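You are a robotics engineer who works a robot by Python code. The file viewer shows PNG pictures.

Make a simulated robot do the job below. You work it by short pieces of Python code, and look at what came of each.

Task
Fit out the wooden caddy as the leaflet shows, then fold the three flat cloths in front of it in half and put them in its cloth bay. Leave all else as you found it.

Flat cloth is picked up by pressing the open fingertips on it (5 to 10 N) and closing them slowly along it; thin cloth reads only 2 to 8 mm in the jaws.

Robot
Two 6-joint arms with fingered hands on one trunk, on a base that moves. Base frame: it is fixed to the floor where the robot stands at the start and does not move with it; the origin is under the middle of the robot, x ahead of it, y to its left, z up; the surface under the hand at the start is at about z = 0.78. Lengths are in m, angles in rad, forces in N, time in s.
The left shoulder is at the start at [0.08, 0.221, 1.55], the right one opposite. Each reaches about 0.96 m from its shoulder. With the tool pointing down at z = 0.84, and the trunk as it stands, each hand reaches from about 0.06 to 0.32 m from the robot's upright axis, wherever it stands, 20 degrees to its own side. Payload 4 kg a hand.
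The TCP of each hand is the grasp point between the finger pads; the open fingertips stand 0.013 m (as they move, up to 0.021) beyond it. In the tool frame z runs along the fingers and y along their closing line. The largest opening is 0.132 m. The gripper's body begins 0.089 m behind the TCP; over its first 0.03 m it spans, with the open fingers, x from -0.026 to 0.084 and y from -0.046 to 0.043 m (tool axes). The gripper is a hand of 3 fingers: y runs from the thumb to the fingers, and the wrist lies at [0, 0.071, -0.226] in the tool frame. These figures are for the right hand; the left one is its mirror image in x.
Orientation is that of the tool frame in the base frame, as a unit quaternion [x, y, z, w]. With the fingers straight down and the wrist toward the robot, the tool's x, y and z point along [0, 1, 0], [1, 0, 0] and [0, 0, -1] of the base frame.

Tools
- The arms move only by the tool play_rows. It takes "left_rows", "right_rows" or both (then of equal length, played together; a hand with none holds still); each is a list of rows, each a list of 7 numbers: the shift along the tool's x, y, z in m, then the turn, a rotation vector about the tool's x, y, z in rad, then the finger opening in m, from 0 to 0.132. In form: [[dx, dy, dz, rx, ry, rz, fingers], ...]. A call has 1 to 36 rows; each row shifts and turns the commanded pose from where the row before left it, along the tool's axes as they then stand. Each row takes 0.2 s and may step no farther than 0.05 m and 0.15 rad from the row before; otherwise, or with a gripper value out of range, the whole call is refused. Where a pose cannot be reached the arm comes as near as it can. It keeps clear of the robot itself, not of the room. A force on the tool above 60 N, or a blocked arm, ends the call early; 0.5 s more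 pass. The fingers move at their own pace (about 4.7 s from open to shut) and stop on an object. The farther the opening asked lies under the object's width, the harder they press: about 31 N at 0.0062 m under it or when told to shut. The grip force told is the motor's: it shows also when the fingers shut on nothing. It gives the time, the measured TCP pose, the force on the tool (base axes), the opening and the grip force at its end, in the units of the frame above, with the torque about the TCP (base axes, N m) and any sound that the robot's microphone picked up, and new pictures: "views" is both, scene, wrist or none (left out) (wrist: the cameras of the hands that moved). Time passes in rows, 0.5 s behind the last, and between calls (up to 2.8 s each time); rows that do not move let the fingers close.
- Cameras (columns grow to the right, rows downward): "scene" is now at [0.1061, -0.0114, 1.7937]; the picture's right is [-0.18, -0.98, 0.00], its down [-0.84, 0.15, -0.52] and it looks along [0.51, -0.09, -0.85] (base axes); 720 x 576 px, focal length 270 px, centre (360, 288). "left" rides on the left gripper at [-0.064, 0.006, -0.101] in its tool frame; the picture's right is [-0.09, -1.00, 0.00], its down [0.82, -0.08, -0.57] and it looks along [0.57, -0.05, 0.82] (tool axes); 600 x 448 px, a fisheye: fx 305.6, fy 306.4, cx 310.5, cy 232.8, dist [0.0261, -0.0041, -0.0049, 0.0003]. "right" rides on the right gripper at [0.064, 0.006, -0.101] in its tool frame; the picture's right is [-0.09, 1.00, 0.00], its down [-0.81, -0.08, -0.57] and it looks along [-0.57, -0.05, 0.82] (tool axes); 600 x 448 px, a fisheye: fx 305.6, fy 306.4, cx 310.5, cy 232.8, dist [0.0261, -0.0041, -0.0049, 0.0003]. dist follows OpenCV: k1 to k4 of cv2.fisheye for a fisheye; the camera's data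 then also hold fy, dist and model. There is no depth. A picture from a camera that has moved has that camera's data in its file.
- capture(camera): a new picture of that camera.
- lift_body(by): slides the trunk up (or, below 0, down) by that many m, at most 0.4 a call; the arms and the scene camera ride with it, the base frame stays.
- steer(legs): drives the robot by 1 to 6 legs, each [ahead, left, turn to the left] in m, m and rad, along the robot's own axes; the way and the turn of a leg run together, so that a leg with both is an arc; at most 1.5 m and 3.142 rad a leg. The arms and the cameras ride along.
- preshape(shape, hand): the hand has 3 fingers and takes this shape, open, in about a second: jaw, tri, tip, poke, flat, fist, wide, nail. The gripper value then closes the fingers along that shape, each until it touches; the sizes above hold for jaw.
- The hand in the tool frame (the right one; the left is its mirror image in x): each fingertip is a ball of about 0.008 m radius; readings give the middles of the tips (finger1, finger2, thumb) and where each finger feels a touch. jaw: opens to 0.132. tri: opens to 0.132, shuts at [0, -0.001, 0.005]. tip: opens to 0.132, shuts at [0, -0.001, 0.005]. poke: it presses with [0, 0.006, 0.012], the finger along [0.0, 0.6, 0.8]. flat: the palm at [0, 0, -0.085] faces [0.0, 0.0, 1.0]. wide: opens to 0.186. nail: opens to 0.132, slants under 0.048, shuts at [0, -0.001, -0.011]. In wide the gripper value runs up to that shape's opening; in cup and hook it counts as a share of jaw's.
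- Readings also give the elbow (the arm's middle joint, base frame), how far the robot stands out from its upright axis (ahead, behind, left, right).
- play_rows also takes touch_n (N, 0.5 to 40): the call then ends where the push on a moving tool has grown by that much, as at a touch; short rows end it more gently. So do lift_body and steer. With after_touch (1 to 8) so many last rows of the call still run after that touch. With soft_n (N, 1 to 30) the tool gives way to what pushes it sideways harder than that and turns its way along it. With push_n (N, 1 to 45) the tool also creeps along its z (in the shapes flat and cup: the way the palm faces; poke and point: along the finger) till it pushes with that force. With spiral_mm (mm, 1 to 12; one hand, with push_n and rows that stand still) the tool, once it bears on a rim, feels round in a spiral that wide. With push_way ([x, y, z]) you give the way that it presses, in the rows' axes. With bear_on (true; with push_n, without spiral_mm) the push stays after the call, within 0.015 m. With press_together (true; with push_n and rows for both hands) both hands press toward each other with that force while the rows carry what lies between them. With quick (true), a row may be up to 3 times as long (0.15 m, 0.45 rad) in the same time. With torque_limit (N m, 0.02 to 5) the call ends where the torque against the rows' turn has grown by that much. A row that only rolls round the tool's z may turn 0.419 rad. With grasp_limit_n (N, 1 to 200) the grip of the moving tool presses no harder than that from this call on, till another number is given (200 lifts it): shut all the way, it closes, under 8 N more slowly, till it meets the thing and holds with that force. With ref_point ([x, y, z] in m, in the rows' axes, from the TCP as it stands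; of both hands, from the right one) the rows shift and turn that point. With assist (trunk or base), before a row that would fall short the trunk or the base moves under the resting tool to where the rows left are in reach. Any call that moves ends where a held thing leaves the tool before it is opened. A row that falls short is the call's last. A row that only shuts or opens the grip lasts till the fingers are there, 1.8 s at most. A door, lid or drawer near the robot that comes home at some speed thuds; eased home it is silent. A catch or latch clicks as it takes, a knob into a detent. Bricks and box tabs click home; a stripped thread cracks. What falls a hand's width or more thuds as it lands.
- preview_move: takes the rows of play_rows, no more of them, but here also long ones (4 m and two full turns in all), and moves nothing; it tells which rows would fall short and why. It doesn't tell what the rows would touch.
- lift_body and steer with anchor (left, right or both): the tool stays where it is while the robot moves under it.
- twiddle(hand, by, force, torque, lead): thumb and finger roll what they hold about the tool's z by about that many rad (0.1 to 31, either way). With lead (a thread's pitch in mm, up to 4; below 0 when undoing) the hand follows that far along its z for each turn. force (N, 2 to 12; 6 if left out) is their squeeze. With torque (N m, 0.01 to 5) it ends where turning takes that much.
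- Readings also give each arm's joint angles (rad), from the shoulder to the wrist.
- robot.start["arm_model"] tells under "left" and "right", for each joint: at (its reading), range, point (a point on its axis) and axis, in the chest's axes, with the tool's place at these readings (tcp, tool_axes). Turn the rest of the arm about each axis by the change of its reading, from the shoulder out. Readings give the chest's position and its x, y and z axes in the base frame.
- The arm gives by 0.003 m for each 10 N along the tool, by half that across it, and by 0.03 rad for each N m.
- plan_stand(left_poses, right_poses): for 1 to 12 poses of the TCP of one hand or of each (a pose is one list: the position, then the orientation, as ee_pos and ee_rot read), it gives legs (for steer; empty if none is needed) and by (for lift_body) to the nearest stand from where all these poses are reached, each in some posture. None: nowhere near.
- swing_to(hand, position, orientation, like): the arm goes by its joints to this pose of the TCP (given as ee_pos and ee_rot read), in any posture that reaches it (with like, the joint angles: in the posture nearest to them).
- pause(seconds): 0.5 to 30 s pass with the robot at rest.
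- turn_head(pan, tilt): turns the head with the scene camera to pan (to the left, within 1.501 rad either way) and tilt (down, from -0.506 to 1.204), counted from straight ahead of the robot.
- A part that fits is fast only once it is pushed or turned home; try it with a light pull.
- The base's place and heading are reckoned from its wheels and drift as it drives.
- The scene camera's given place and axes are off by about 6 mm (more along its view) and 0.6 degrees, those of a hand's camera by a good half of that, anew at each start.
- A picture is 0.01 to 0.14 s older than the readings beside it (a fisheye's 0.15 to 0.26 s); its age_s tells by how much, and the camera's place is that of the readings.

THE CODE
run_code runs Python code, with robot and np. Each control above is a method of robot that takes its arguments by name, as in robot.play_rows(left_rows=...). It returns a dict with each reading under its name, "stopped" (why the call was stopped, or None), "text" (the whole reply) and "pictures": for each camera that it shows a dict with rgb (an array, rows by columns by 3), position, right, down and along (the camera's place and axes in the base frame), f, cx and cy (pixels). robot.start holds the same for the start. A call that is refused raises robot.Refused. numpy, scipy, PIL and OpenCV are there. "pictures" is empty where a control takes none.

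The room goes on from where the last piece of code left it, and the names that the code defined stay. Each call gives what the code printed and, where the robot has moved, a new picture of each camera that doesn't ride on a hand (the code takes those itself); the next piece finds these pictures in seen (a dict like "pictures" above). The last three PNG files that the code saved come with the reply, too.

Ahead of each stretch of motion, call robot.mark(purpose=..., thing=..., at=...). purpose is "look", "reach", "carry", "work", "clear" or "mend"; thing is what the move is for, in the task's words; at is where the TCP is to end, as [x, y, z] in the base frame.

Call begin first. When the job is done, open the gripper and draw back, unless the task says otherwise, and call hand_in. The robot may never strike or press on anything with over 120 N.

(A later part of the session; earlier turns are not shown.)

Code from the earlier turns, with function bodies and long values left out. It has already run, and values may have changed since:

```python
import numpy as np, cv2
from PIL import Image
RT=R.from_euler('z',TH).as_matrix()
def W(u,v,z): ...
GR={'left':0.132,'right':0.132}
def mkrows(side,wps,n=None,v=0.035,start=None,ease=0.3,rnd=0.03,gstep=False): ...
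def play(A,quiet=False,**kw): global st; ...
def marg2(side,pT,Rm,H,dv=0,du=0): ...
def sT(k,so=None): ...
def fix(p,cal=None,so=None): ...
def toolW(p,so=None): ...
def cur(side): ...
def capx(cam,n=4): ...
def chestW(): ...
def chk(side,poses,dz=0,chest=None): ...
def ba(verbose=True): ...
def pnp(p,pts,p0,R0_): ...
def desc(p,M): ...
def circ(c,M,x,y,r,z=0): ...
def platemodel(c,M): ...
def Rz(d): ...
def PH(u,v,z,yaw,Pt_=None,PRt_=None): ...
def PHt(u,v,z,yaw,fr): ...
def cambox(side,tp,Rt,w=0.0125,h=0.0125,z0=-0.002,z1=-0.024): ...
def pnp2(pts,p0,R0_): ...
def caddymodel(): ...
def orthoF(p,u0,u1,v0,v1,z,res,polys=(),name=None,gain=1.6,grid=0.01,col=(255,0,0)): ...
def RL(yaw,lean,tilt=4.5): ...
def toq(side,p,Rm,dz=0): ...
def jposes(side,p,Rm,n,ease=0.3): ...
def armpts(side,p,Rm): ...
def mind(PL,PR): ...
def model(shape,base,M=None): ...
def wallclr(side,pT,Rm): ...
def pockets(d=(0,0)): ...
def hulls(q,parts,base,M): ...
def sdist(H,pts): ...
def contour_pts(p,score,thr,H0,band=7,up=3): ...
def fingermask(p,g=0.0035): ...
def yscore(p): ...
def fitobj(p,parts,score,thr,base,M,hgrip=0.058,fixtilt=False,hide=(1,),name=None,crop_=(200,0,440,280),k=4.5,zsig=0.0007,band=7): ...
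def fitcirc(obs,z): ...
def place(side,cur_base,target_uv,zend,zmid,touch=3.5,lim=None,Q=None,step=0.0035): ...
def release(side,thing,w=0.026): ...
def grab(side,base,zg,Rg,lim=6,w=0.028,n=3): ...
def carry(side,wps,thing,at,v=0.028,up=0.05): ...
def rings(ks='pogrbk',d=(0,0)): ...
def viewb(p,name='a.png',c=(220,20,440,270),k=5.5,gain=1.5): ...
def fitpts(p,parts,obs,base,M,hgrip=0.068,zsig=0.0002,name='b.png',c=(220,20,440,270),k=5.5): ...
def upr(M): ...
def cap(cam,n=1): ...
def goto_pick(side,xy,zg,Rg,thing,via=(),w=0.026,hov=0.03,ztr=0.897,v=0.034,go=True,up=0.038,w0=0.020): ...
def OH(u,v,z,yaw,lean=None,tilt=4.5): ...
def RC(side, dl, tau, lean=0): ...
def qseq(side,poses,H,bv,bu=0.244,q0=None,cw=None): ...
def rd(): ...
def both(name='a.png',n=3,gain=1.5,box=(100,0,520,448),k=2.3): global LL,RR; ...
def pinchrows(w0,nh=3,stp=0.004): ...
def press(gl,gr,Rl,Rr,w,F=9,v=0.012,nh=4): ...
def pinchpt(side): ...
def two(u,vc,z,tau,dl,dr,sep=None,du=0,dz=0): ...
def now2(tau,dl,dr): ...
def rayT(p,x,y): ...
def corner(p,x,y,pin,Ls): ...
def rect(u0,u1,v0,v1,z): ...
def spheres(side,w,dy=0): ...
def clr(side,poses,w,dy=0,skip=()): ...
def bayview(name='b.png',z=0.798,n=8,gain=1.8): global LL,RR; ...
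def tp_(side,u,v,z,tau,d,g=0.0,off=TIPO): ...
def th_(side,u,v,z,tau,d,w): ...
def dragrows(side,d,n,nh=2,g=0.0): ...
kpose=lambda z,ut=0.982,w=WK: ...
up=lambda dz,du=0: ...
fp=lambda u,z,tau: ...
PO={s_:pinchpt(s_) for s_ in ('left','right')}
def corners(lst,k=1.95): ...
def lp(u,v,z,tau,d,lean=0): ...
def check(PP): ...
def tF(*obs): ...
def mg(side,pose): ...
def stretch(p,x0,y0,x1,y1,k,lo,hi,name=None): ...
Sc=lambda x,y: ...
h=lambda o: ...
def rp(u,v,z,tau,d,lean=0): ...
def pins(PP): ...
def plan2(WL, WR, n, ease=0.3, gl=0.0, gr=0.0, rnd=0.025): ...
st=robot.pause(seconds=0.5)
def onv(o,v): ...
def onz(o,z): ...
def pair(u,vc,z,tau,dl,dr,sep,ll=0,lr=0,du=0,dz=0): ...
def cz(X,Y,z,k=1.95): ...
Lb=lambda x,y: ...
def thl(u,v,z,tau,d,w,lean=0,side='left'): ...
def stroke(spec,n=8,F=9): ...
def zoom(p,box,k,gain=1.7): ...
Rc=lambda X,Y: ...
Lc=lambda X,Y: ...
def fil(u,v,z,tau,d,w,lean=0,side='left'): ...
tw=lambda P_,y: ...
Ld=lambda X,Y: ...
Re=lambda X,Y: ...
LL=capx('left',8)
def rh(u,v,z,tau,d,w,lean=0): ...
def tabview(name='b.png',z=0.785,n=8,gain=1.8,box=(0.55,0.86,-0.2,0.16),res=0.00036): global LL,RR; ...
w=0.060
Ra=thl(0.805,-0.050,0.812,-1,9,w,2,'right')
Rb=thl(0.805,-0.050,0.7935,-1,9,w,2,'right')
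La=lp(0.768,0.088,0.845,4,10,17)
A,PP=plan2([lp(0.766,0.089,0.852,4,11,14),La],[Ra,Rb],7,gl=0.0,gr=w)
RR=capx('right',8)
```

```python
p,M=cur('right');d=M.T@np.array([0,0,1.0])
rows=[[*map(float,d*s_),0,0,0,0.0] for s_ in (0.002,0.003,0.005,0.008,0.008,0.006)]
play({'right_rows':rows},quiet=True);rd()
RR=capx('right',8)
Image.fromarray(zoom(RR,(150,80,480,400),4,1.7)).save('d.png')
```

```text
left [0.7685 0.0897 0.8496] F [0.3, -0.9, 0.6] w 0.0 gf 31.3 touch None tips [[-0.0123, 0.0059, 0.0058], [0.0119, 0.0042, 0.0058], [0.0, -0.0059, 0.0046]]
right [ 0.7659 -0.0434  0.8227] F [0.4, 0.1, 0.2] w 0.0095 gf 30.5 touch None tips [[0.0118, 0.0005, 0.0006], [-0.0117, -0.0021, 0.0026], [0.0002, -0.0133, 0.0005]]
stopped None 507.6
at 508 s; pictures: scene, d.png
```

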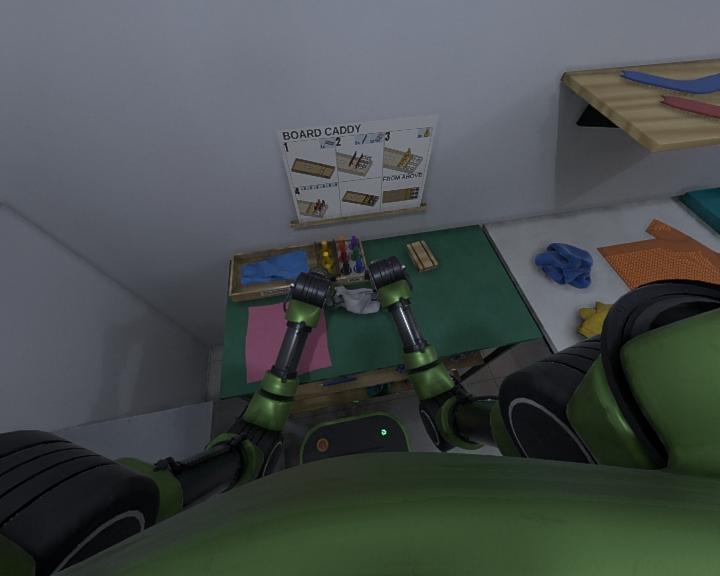

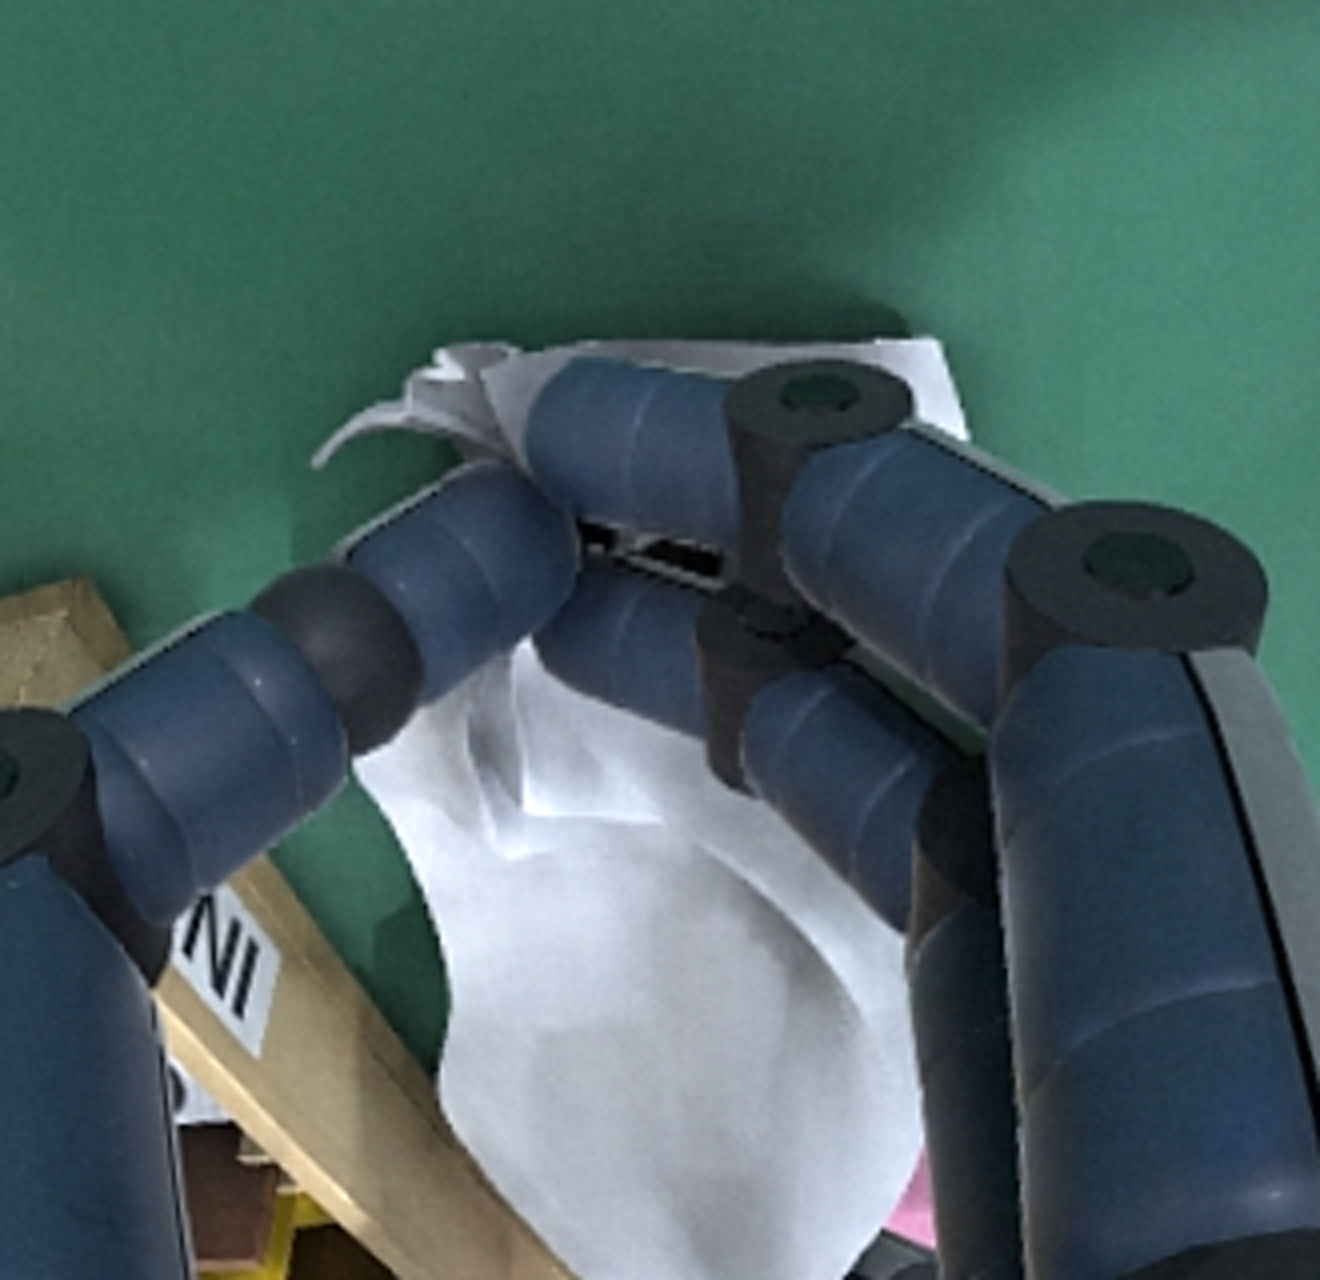

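```python
PO['right']=np.array([0,-0.007,0.003])
for u in (0.58,0.60,0.62):
  for tau in (-10,0,10):
    print(u,tau,[ (mg('left',P_[0]),mg('right',P_[1]),float(mind([P_[0][:2]],[P_[1][:2]])[0])) for P_ in [pair(u,-0.005,z,tau,12,dr,0.172,4,4) for z,dr in ((0.95,16),(0.975,16))]])
```

```text
0.58 -10 [(0.03, -0.02, 0.17), (-0.04, -0.06, 0.17)]
0.58 0 [(0.16, -0.09, 0.17), (0.09, -0.14, 0.17)]
0.58 10 [(0.19, -0.13, 0.17), (0.15, -0.18, 0.17)]
0.6 -10 [(0.05, 0.03, 0.17), (-0.02, -0.01, 0.17)]
0.6 0 [(0.18, -0.04, 0.17), (0.11, -0.09, 0.17)]
0.6 10 [(0.22, -0.09, 0.17), (0.18, -0.14, 0.17)]
0.62 -10 [(0.07, 0.08, 0.17), (0.0, 0.05, 0.17)]
0.62 0 [(0.2, 0.0, 0.17), (0.13, -0.04, 0.17)]
0.62 10 [(0.25, -0.05, 0.17), (0.21, -0.1, 0.17)]
at 508 s; pictures: none, as the robot has not moved
```

```python
def mgH(side,pose,dH):
    rows,PPs=mkrows(side,[pose],n=8);c,C=chestW()
    q,m=qseq(side,PPs,0,0,q0=np.array(st[side+'_joint angles']),cw=(c+np.array([0,0,dH]),C));return round(float(m[-1]),2),round(float(q[-1][3]),2)
print(chestW()[0])
for dH in (0.06,0.09):
    for nm,P_ in (('hang',pair(0.58,-0.005,0.965,0,12,16,0.172,4,4)),('hang.60',pair(0.60,-0.005,0.975,0,12,16,0.172,4,4)),('bay low',pair(0.93,0.28,0.805,0,20,0,0.18,0,0)),('bay far',pair(0.98,0.28,0.805,5,20,0,0.18,0,0)),('bay td',pair(0.981,0.287,0.885,31,21,10,0.18,3,3))):
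        print(dH,nm,mgH('left',P_[0],dH),mgH('right',P_[1],dH))
```

```text
[0.23665225 0.12427821 1.3494    ]
0.06 hang (0.28, 2.27) (0.01, 2.56)
0.06 hang.60 (0.28, 2.25) (0.03, 2.54)
0.06 bay low (0.28, 1.03) (0.19, 0.39)
0.06 bay far (0.36, 0.8) (-1.0, nan)
0.06 bay td (0.41, 1.36) (0.71, 0.91)
0.09 hang (0.36, 2.21) (0.08, 2.48)
0.09 hang.60 (0.36, 2.19) (0.1, 2.47)
0.09 bay low (0.32, 0.9) (-1.0, nan)
0.09 bay far (0.41, 0.61) (-1.0, nan)
0.09 bay td (0.49, 1.26) (0.55, 0.75)
at 508 s; pictures: none, as the robot has not moved
```

```python
res=[]
for tau in (-8,-14,-20):
  for lean in (0,10,20):
    for d in (10,20,32):
        res.append((mg('right',rp(0.595,-0.09,0.955,tau,d,lean)),tau,lean,d))
print(sorted(res)[::-1][:8])
res=[]
for tau in (-6,0,6):
  for lean in (0,10):
    for d in (0,12):
        res.append((mg('left',lp(0.595,0.082,0.955,tau,d,lean)),tau,lean,d))
print(sorted(res)[::-1][:6])
```

```text
[(0.06, -14, 0, 10), (0.06, -20, 20, 20), (0.05, -8, 0, 32), (0.05, -20, 20, 10), (0.04, -14, 10, 10), (0.03, -14, 20, 10), (0.03, -14, 10, 32), (0.03, -14, 10, 20)]
[(0.22, 6, 0, 0), (0.21, 0, 0, 0), (0.21, -6, 10, 0), (0.19, 6, 0, 12), (0.19, 0, 10, 12), (0.17, 0, 10, 0)]
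at 508 s; pictures: none, as the robot has not moved
```

```python
WL=[lp(0.755,0.086,0.91,2,8,10),lp(0.705,0.082,0.972,2,4,4),lp(0.608,0.080,0.962,0,3,1)]
WR=[rp(0.755,-0.07,0.895,-3,10,2),rp(0.705,-0.088,0.972,-8,11,1),rp(0.608,-0.092,0.962,-13,10,0)]
A,PP=plan2(WL,WR,16,rnd=0.04)
check(PP);print(pins(PP)[2].round(3));t=robot.preview_move(**A)['text'];print(t[:160])
if t.startswith('every'):
    robot.mark(purpose='mend',thing='white cloth',at=[float(x) for x in WR[-1][0]])
    play(A,quiet=True);rd()
    both('a.png',n=6,box=(60,0,560,448),k=1.95,gain=1.7)
    sc_=capx('scene',12)
    Image.fromarray(zoom(sc_,(290,270,450,410),7,1.7)).save('e.png')
```

```text
left [0.62 0.61 0.59 0.57 0.54 0.51 0.48 0.42 0.37 0.32 0.28 0.25 0.23 0.21 0.2  0.19] dq 0.07 [-0.85  0.05  0.    2.3  -0.54 -1.82 -2.52]
right [0.23 0.22 0.2  0.18 0.16 0.14 0.12 0.1  0.09 0.08 0.07 0.06 0.06 0.06 0.06 0.05] dq 0.08 [-0.14 -0.08  0.    2.49 -0.19 -1.95 -2.94]
arms [0.15 0.15 0.15 0.16 0.16 0.17 0.17 0.17 0.17 0.17 0.17 0.17 0.17 0.17 0.17 0.17]
[0.136 0.139 0.143 0.148 0.153 0.157 0.161 0.164 0.167 0.169 0.17  0.171 0.171 0.172 0.172 0.172]
every row is in reach
left fingertips at the last pose, as now bent (base frame): [[0.592, 0.148, 0.96], [0.596, 0.125, 0.961], [0.605, 0.138, 0.961]]
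right fin
left [0.6094 0.0803 0.9671] F [0.8, -0.8, 0.5] w 0.0 gf 31.0 touch None tips [[-0.0123, 0.0059, 0.0058], [0.0119, 0.0042, 0.0058], [0.0, -0.0059, 0.0046]]
right [ 0.6028 -0.0915  0.9665] F [1.5, 0.6, 0.0] w 0.0092 gf 30.9 touch None tips [[0.0122, 0.0013, 0.0006], [-0.0117, -0.0021, 0.0026], [0.0003, -0.0119, -0.0001]]
stopped None 511.4
at 511 s; pictures: scene, a.png, e.png
```

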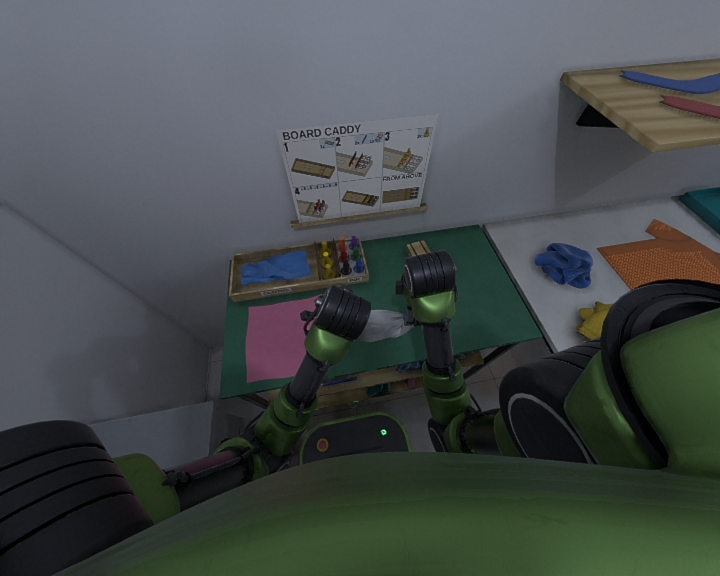

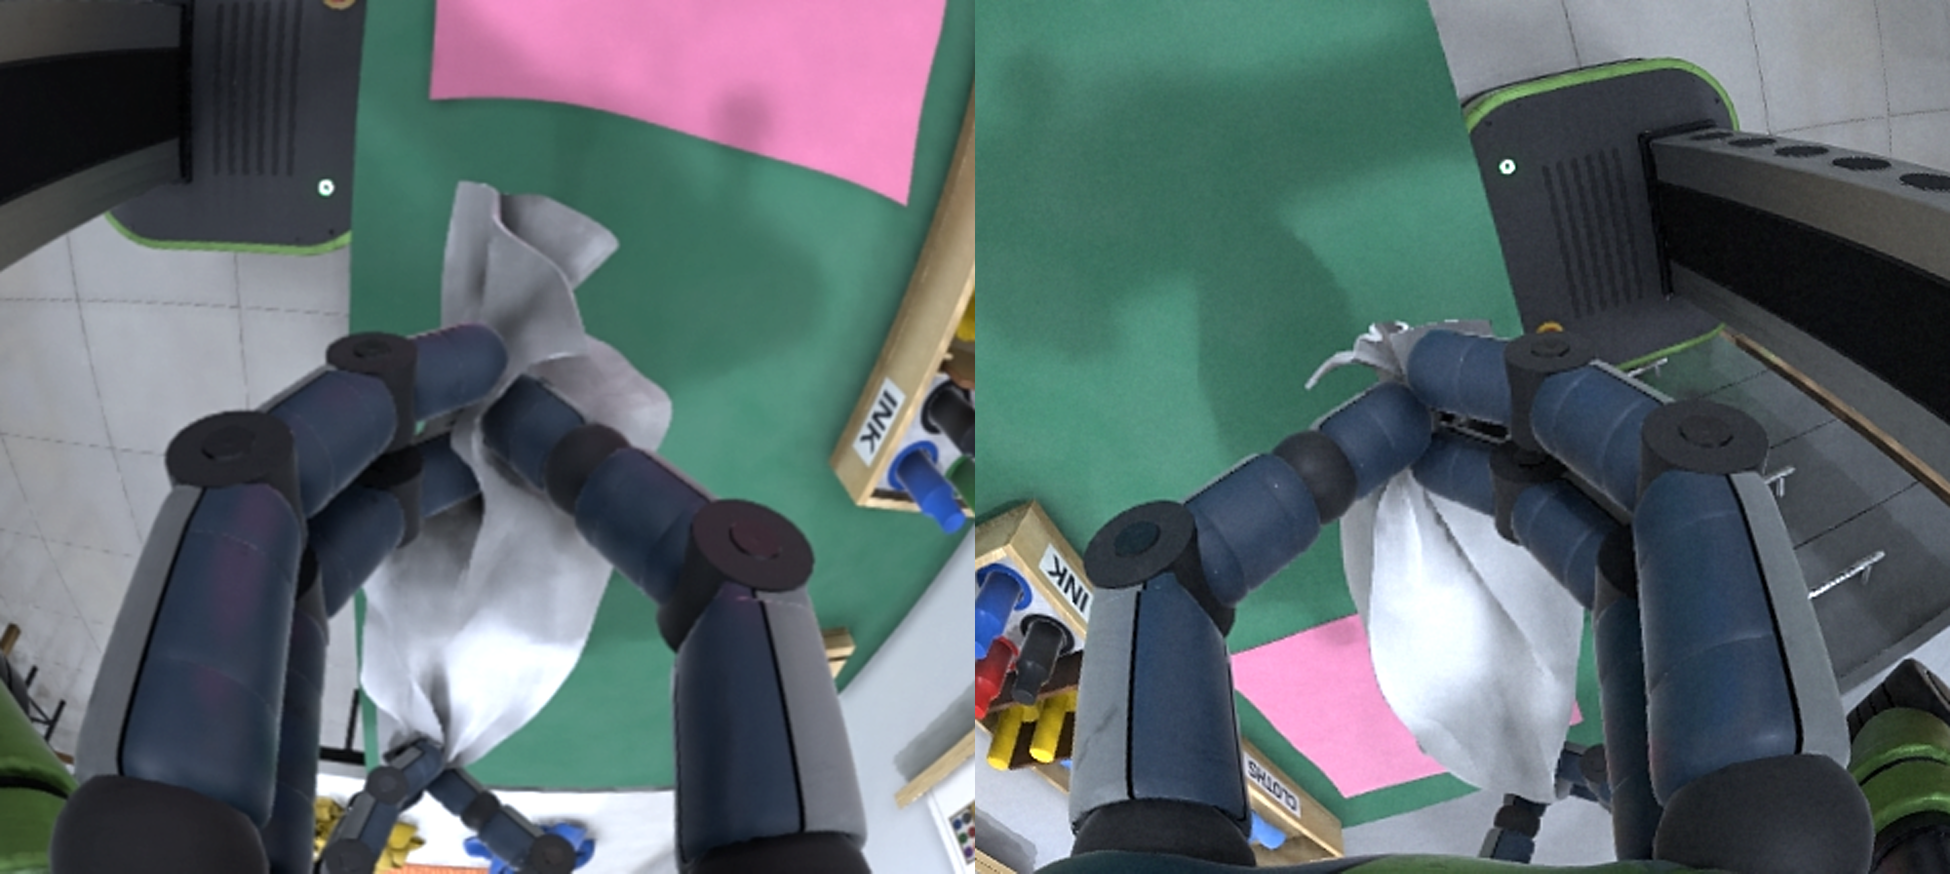

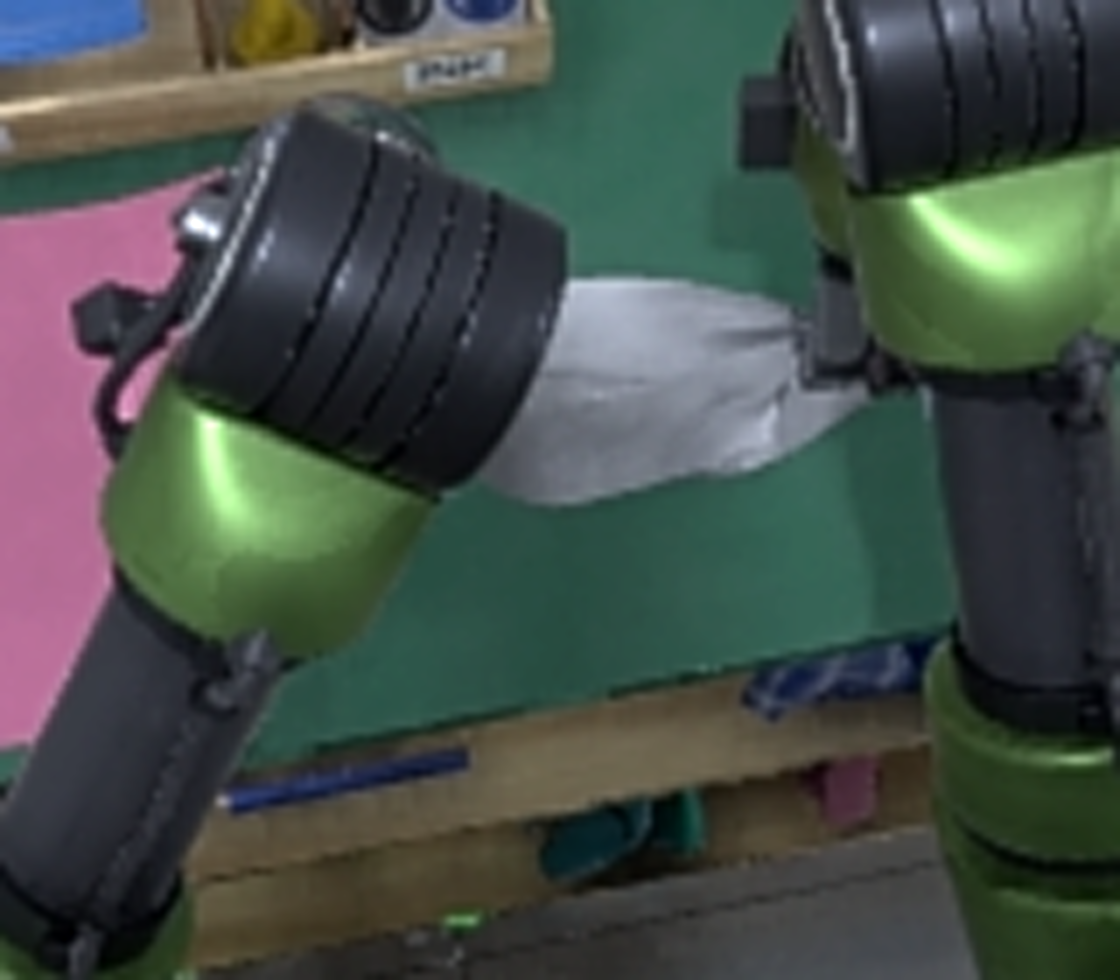

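```python
WL=[lp(0.625,0.080,0.90,0,5,1),lp(0.728,0.080,0.835,0,8,1),lp(0.718,0.080,0.7955,-1,8,0)]
WR=[rp(0.635,-0.092,0.91,-8,12,1),rp(0.735,-0.090,0.85,-3,14,2),rp(0.745,-0.088,0.83,-2,14,2)]
A,PP=plan2(WL,WR,14,rnd=0.03)
check(PP);print(pins(PP)[2].round(3));t=robot.preview_move(**A)['text'];print(t[:60])
if t.startswith('every'):
    robot.mark(purpose='mend',thing='white cloth',at=[float(x) for x in WL[-1][0]])
    play(A,quiet=True);rd()
    both('a.png',n=6,box=(60,0,560,448),k=1.95,gain=1.7)
    sc_=capx('scene',12)
    Image.fromarray(zoom(sc_,(290,270,450,410),7,1.7)).save('e.png')
```

```text
left [0.21 0.24 0.28 0.33 0.38 0.43 0.47 0.51 0.55 0.6  0.61 0.63 0.64 0.65] dq 0.07 [-0.66  0.11  0.    1.71 -0.48 -1.32 -2.35]
right [0.06 0.07 0.09 0.12 0.14 0.15 0.16 0.17 0.18 0.19 0.21 0.21 0.22 0.22] dq 0.08 [-0.11 -0.04  0.    1.98 -0.21 -1.3  -2.78]
arms [0.17 0.17 0.16 0.16 0.16 0.16 0.16 0.16 0.16 0.16 0.15 0.15 0.15 0.15]
[0.173 0.173 0.173 0.173 0.172 0.172 0.172 0.172 0.171 0.171 0.171 0.172 0.173 0.174]
every row is in reach
left fingertips at the last pose, as n
left [0.7187 0.0794 0.8016] F [1.3, -1.1, 2.5] w 0.0 gf 31.1 touch None tips [[-0.0123, 0.0059, 0.0058], [0.0119, 0.0042, 0.0058], [-0.0003, -0.005, 0.0044]]
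right [ 0.7379 -0.0868  0.8338] F [-0.1, 0.2, 0.6] w 0.0092 gf 30.9 touch None tips [[0.0122, 0.0013, 0.0006], [-0.0117, -0.0021, 0.0026], [0.0003, -0.0119, -0.0001]]
stopped None 514.8
at 515 s; pictures: scene, a.png, e.png
```

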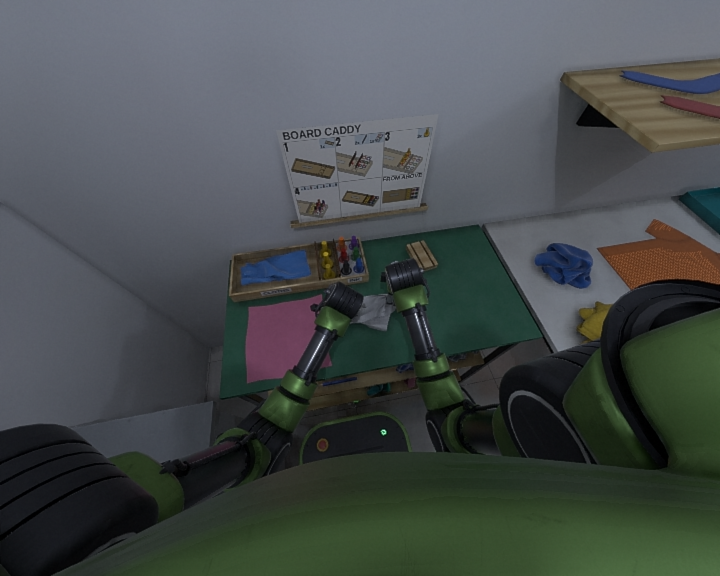

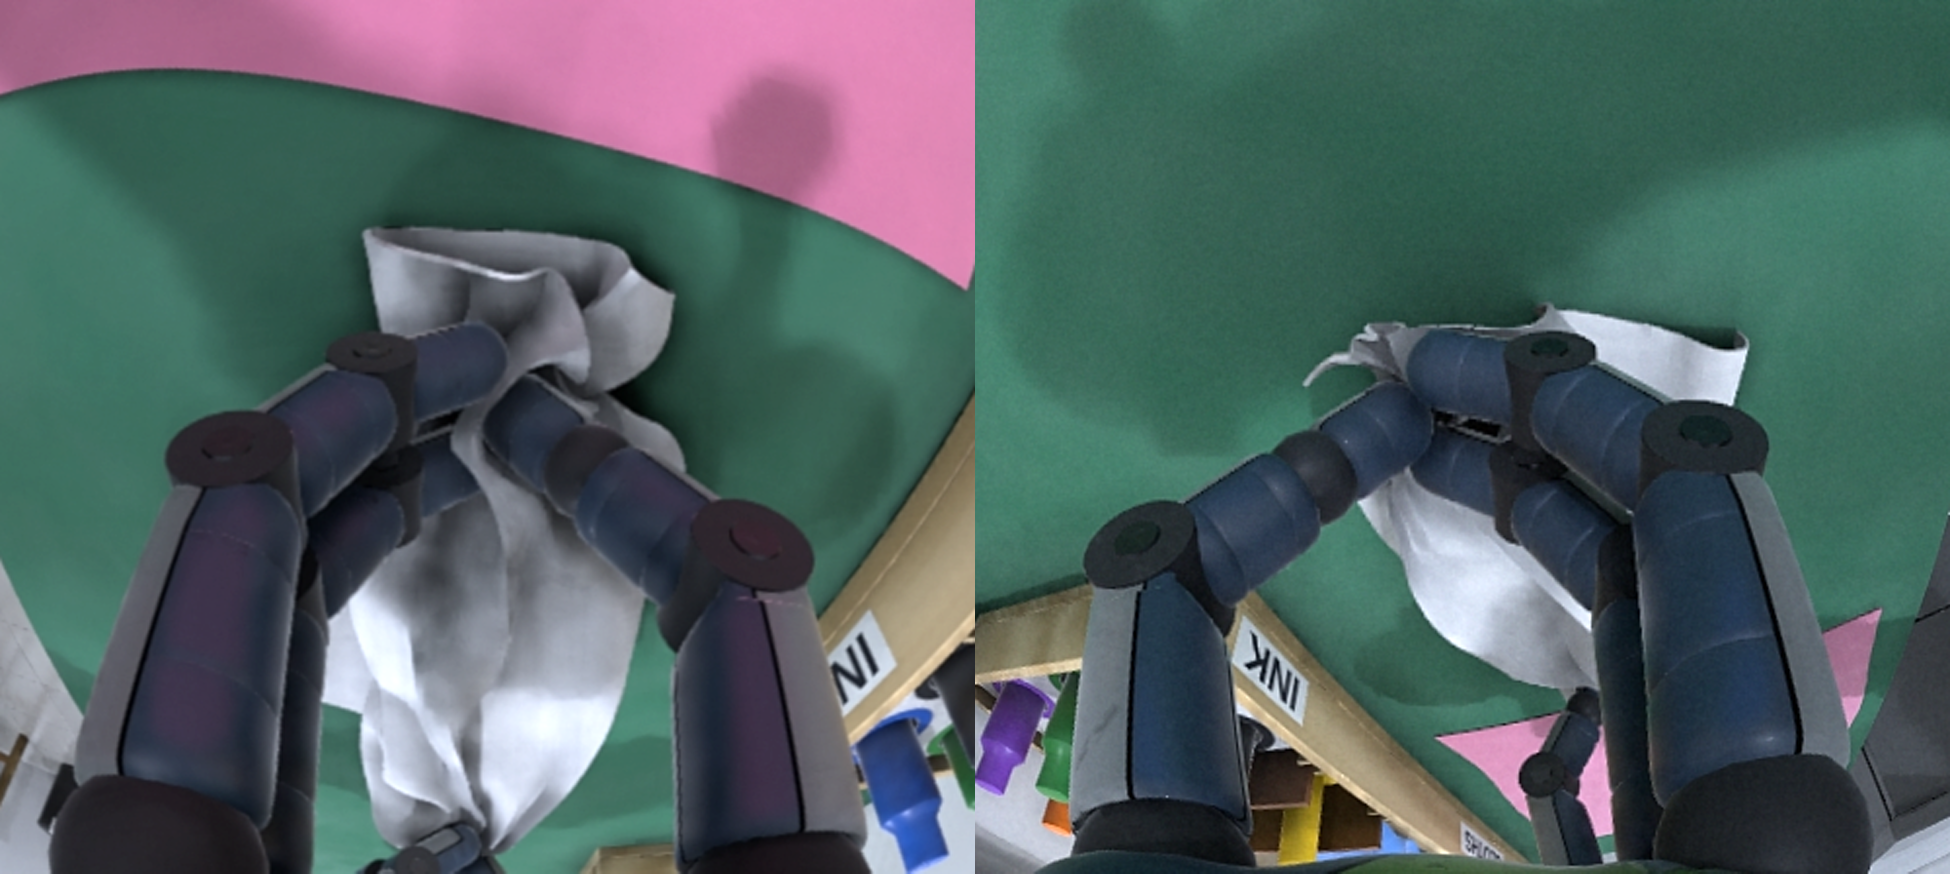

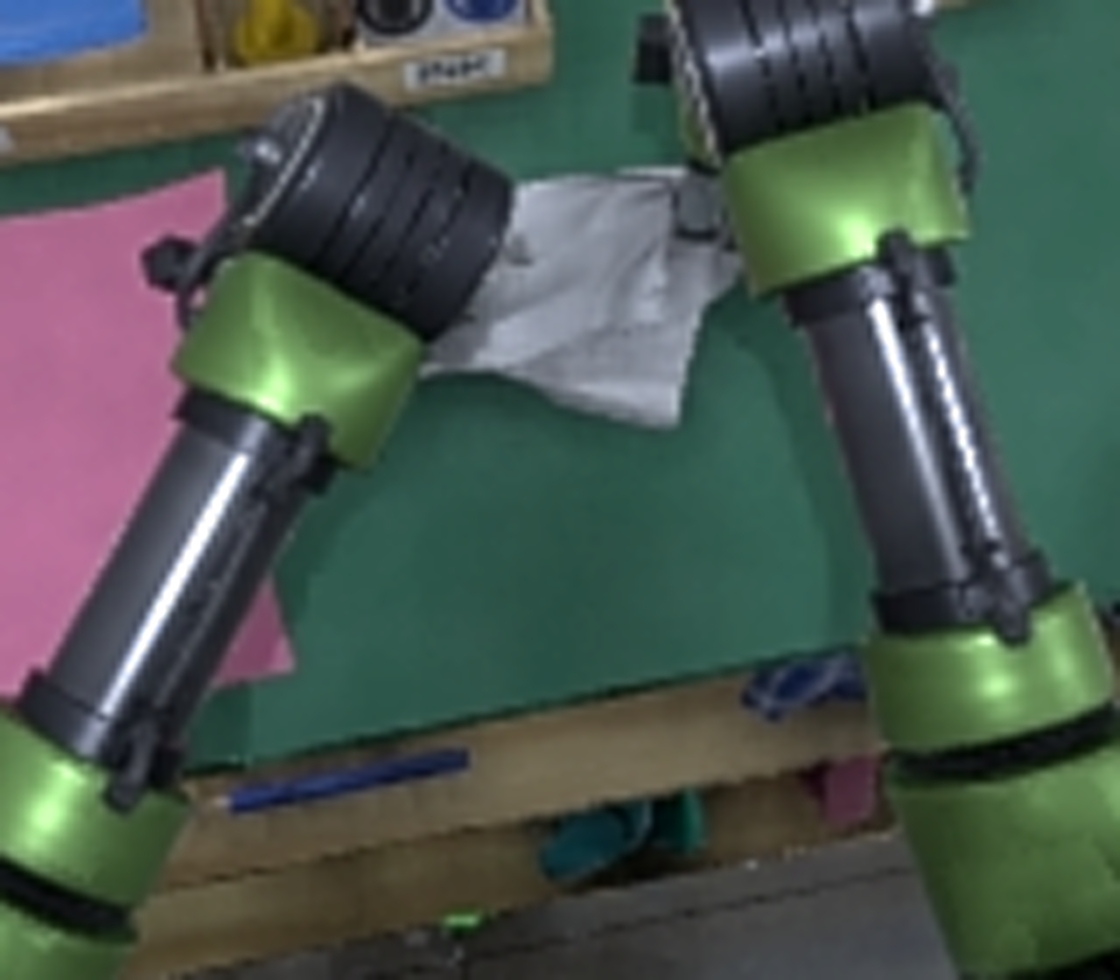

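```python
def spread(side,w,du=0.0,F=8,lift=0.035,dvec=(0,0,0),hold=2):
    # press shut/as is, then open under load (TCP shifts du), lift off before the hand can re-close
    g=GR[side]
    if F: play({side+'_rows':[[0,0,0,0,0,0,g]]*3},quiet=True,push_n=F)
    p,M=cur(side);t=lambda a:[float(x) for x in M.T@(RT@np.array(a))]
    rows=[t([du*0.5,0,0])+[0,0,0,w],t([du*0.4,0,0])+[0,0,0,w],t([du*0.1,0,0.0003])+[0,0,0,w]]+[t([0,0,0.0003])+[0,0,0,w]]*(hold-1)
    d=np.array(dvec)
    rows+=[t(np.array([0,0,lift*0.35]))+[0,0,0,w],t(np.array([0,0,lift*0.4])+d*0.5)+[0,0,0,w],t(np.array([0,0,lift*0.25])+d*0.5)+[0,0,0,w]]
    play({side+'_rows':rows},quiet=True)
robot.mark(purpose='mend',thing='white cloth',at=[float(x) for x in W(0.73,0.08,0.835)])
spread('left',0.066,du=0.0,dvec=(0.012,0,0));rd()
both('a.png',n=6,box=(60,0,560,448),k=1.95,gain=1.7)
Image.fromarray(zoom(LL,(130,50,500,370),4,1.7)).save('d.png')
```

```text
left [0.7301 0.0794 0.8334] F [-0.2, -0.9, -0.2] w 0.0651 gf 0.0 touch None tips [[-0.0118, 0.0403, 0.0048], [0.0124, 0.0403, 0.006], [0.0002, -0.0414, 0.0043]]
right [ 0.7379 -0.0871  0.8337] F [0.1, 0.1, 0.3] w 0.0092 gf 31.0 touch None tips [[0.0122, 0.0013, 0.0006], [-0.0117, -0.0021, 0.0026], [0.0003, -0.0119, -0.0001]]
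stopped None 518.2
at 518 s; pictures: scene, a.png, d.png
```

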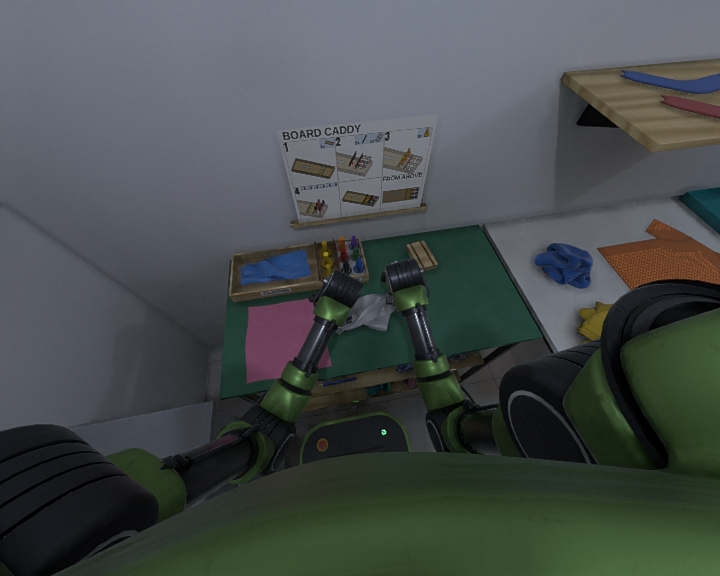

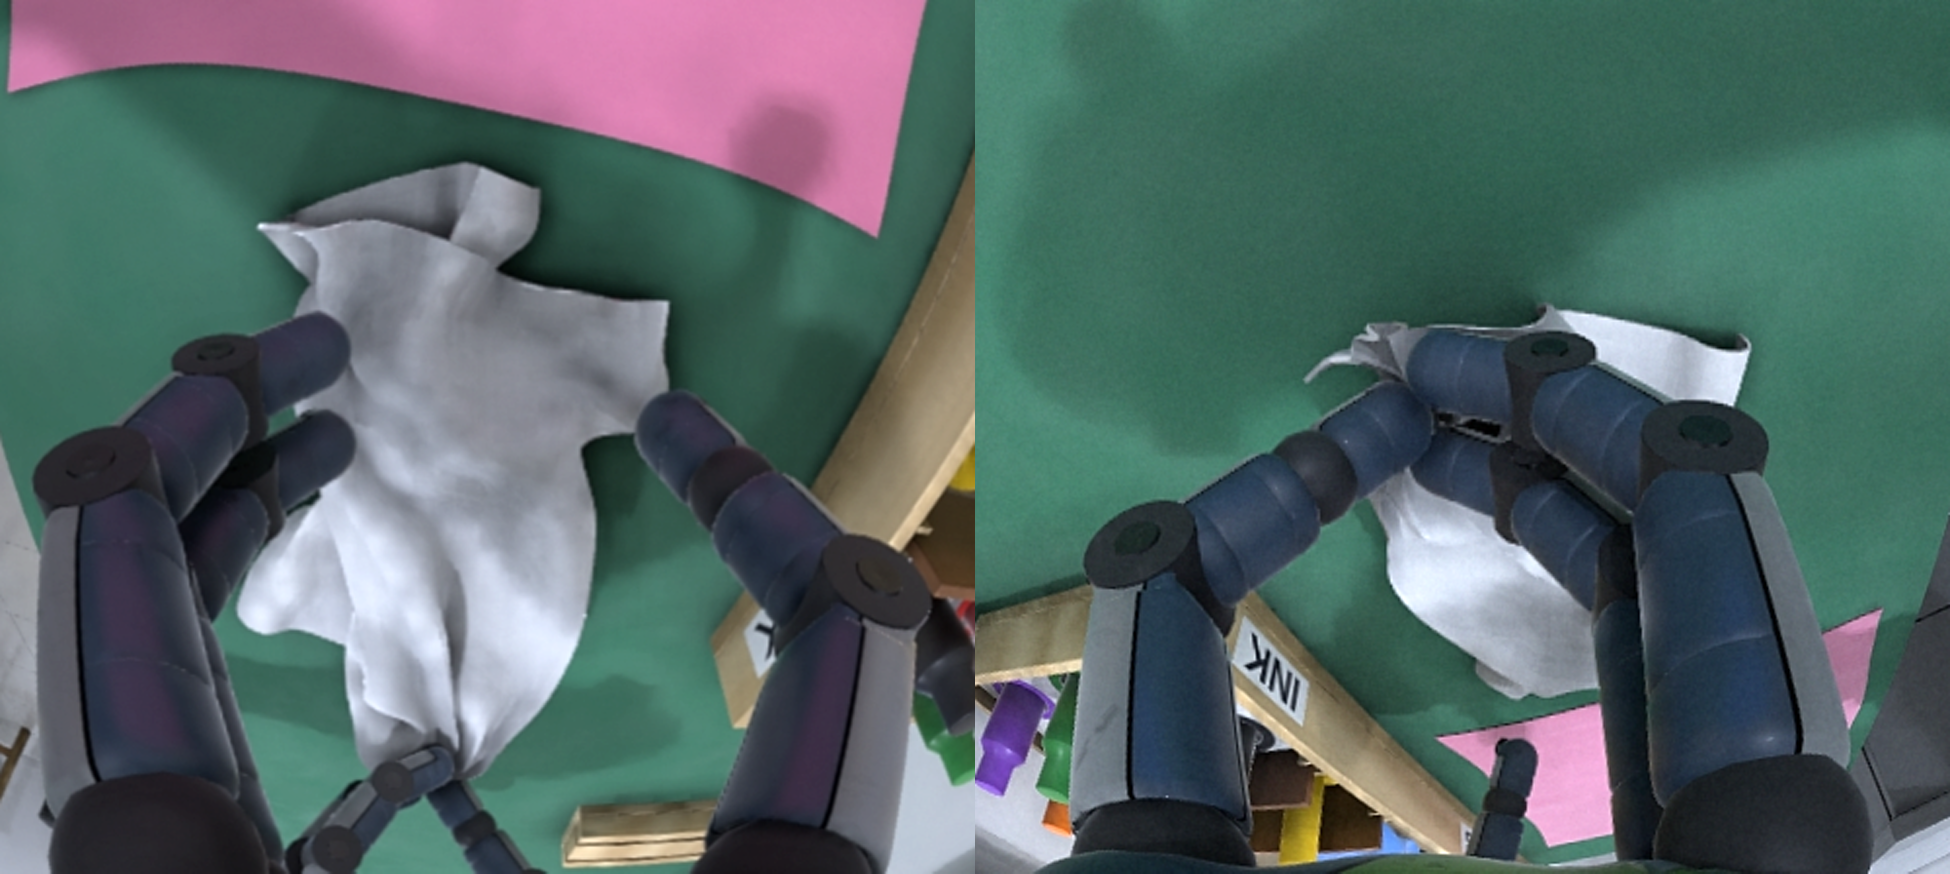

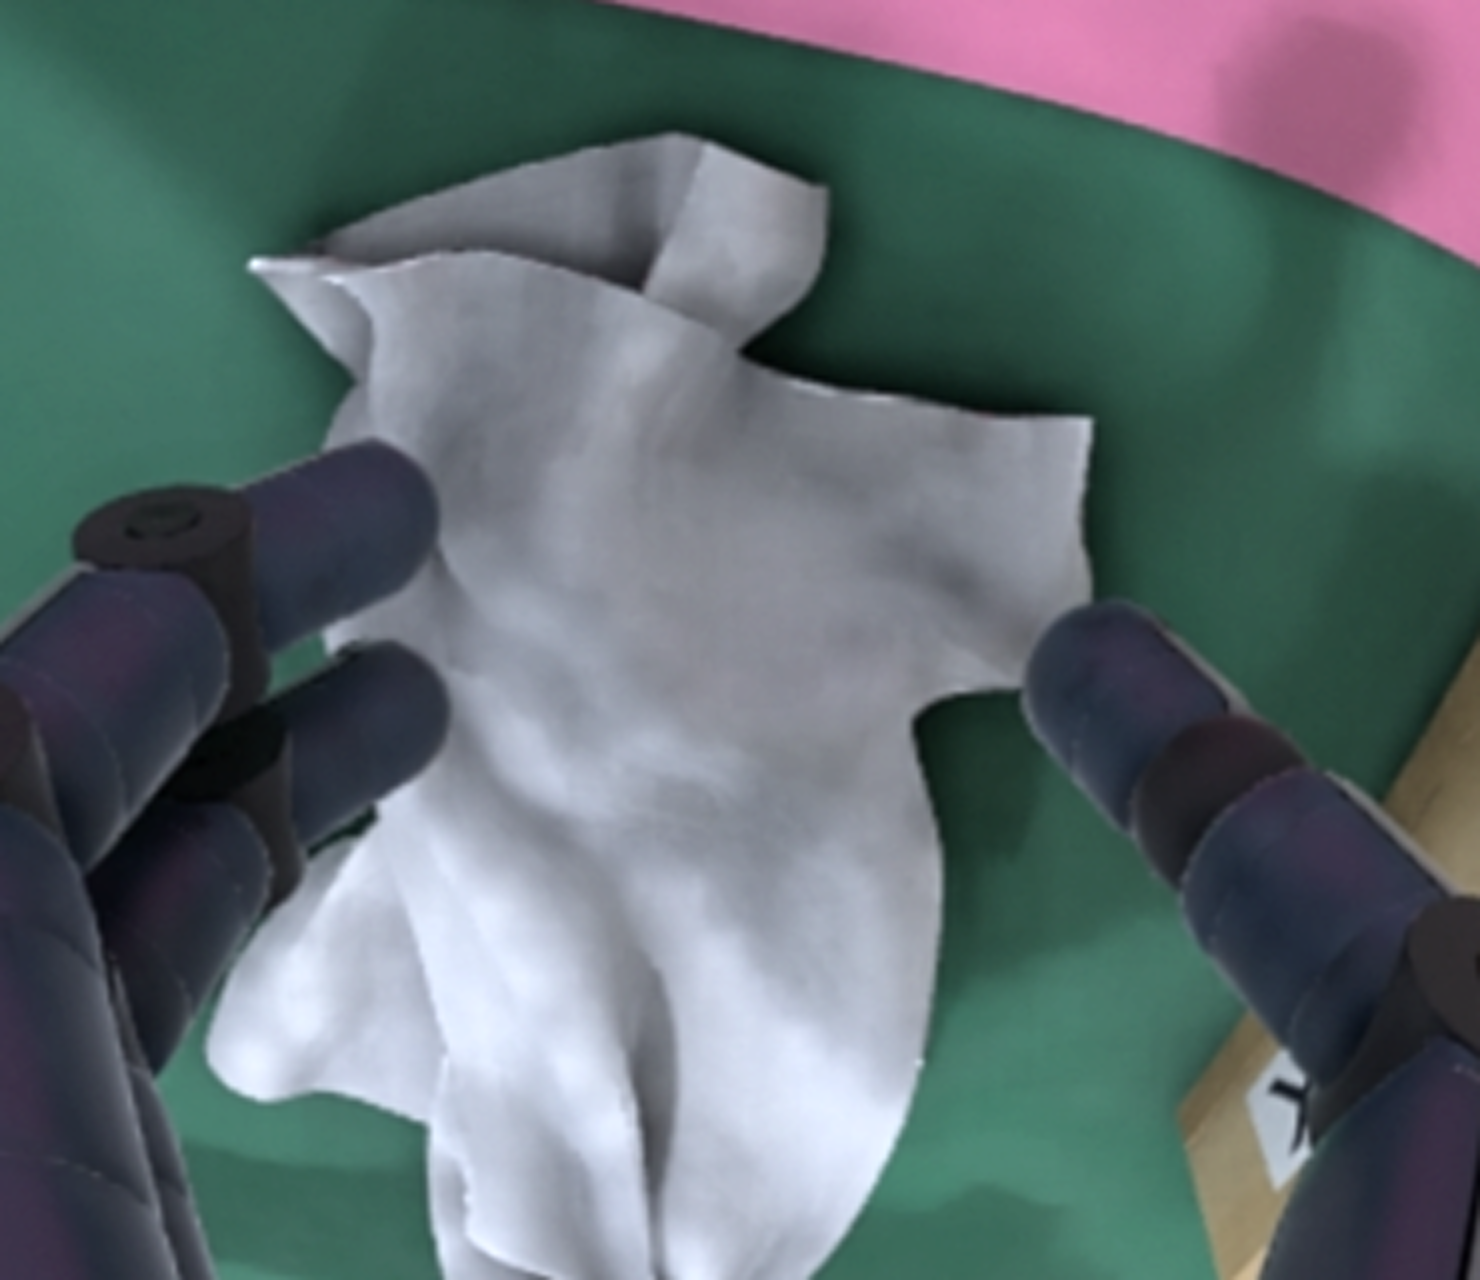

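```python
LL=capx('left',8)
Image.fromarray(orthoF(LL,0.62,0.85,-0.10,0.15,0.788,0.0002,gain=1.7,grid=0.02)).save('b.png')
```

```text
at 518 s; pictures: b.png
```

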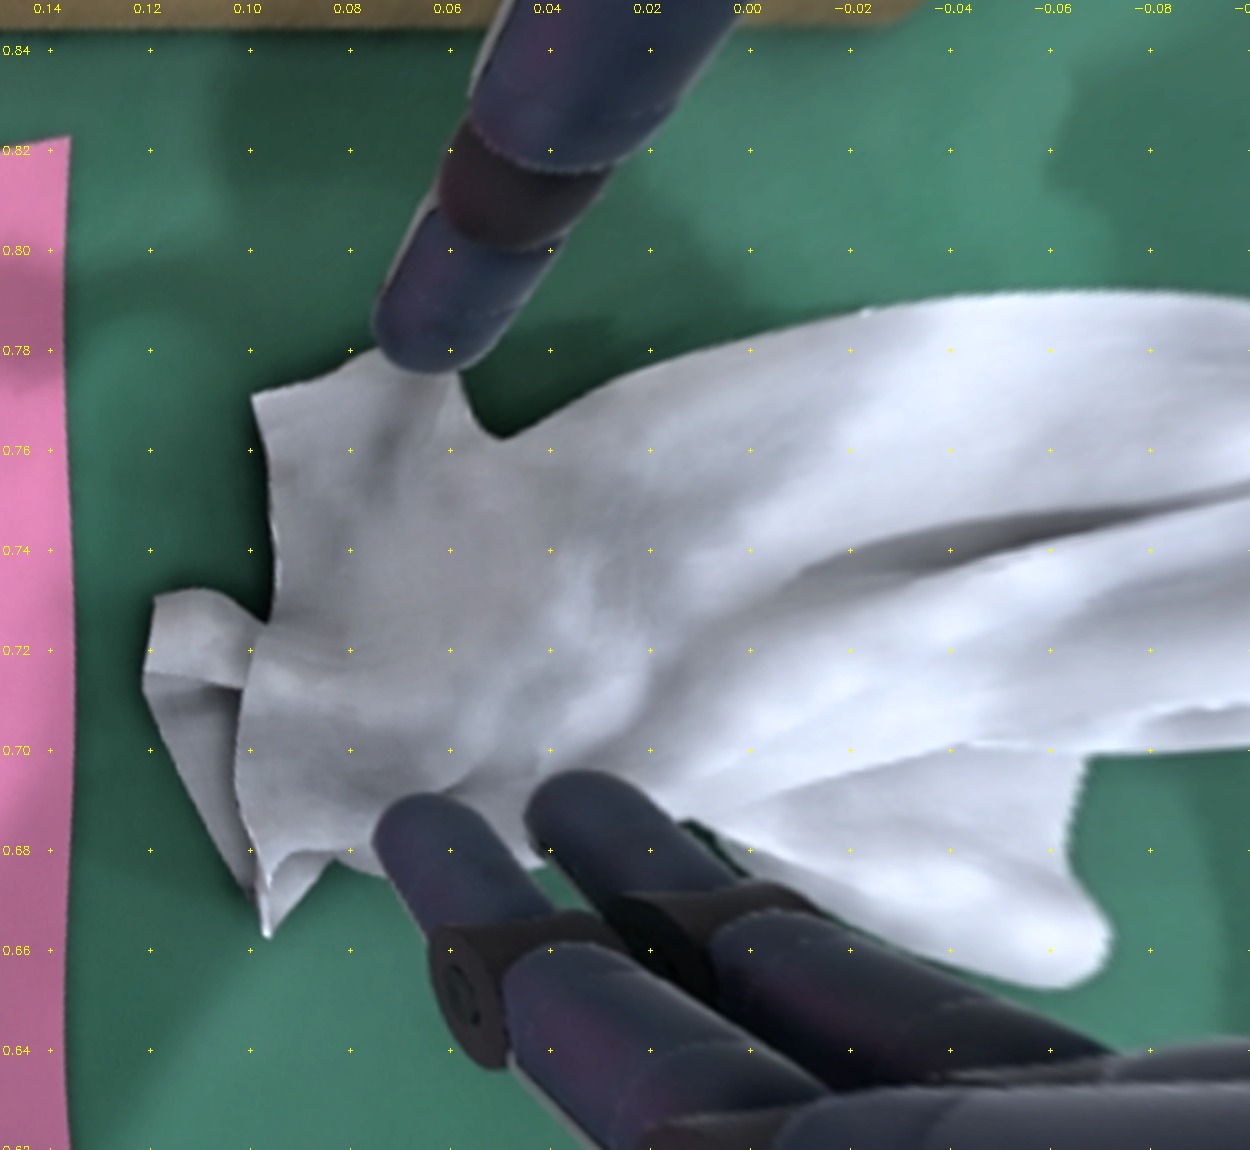

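```python
w=0.044
La=thl(0.767,0.087,0.818,-1,40,w,1);Lb=thl(0.767,0.087,0.7935,-1,40,w,1)
Ra=rp(0.745,-0.090,0.822,-2,16,16);Rb=rp(0.745,-0.090,0.815,-2,16,20)
A,PP=plan2([La,Lb],[Ra,Rb],9,gl=w,gr=0.0)
check(PP);print(clr('left',PP['left'],w),clr('right',PP['right'],0))
print(tw(Lb,[0.012,w/2+0.008,0.005]),tw(Lb,[-0.012,w/2+0.008,0.005]));print(robot.preview_move(**A)['text'][:80])
```

```text
left [0.61 0.58 0.54 0.5  0.46 0.41 0.38 0.4  0.42] dq 0.09 [-0.69  0.26  0.    1.5  -0.67 -1.59 -1.84]
right [0.22 0.22 0.22 0.22 0.22 0.21 0.21 0.19 0.18] dq 0.06 [ 0.08 -0.12  0.    1.97  0.14 -1.13 -2.82]
arms [0.15 0.15 0.15 0.15 0.15 0.15 0.16 0.16 0.16]
[('table', (0.003, 8)), ('front', (0.0479, 8)), ('div', (0.0606, 8))] [('table', (0.0202, 8)), ('front', (0.0928, 0)), ('floor', (0.1061, 8))]
[0.728  0.0386 0.7934] [0.7126 0.057  0.7932]
every row is in reach
left fingertips at the last pose, as now bent (base frame)
at 518 s; pictures: scene
```

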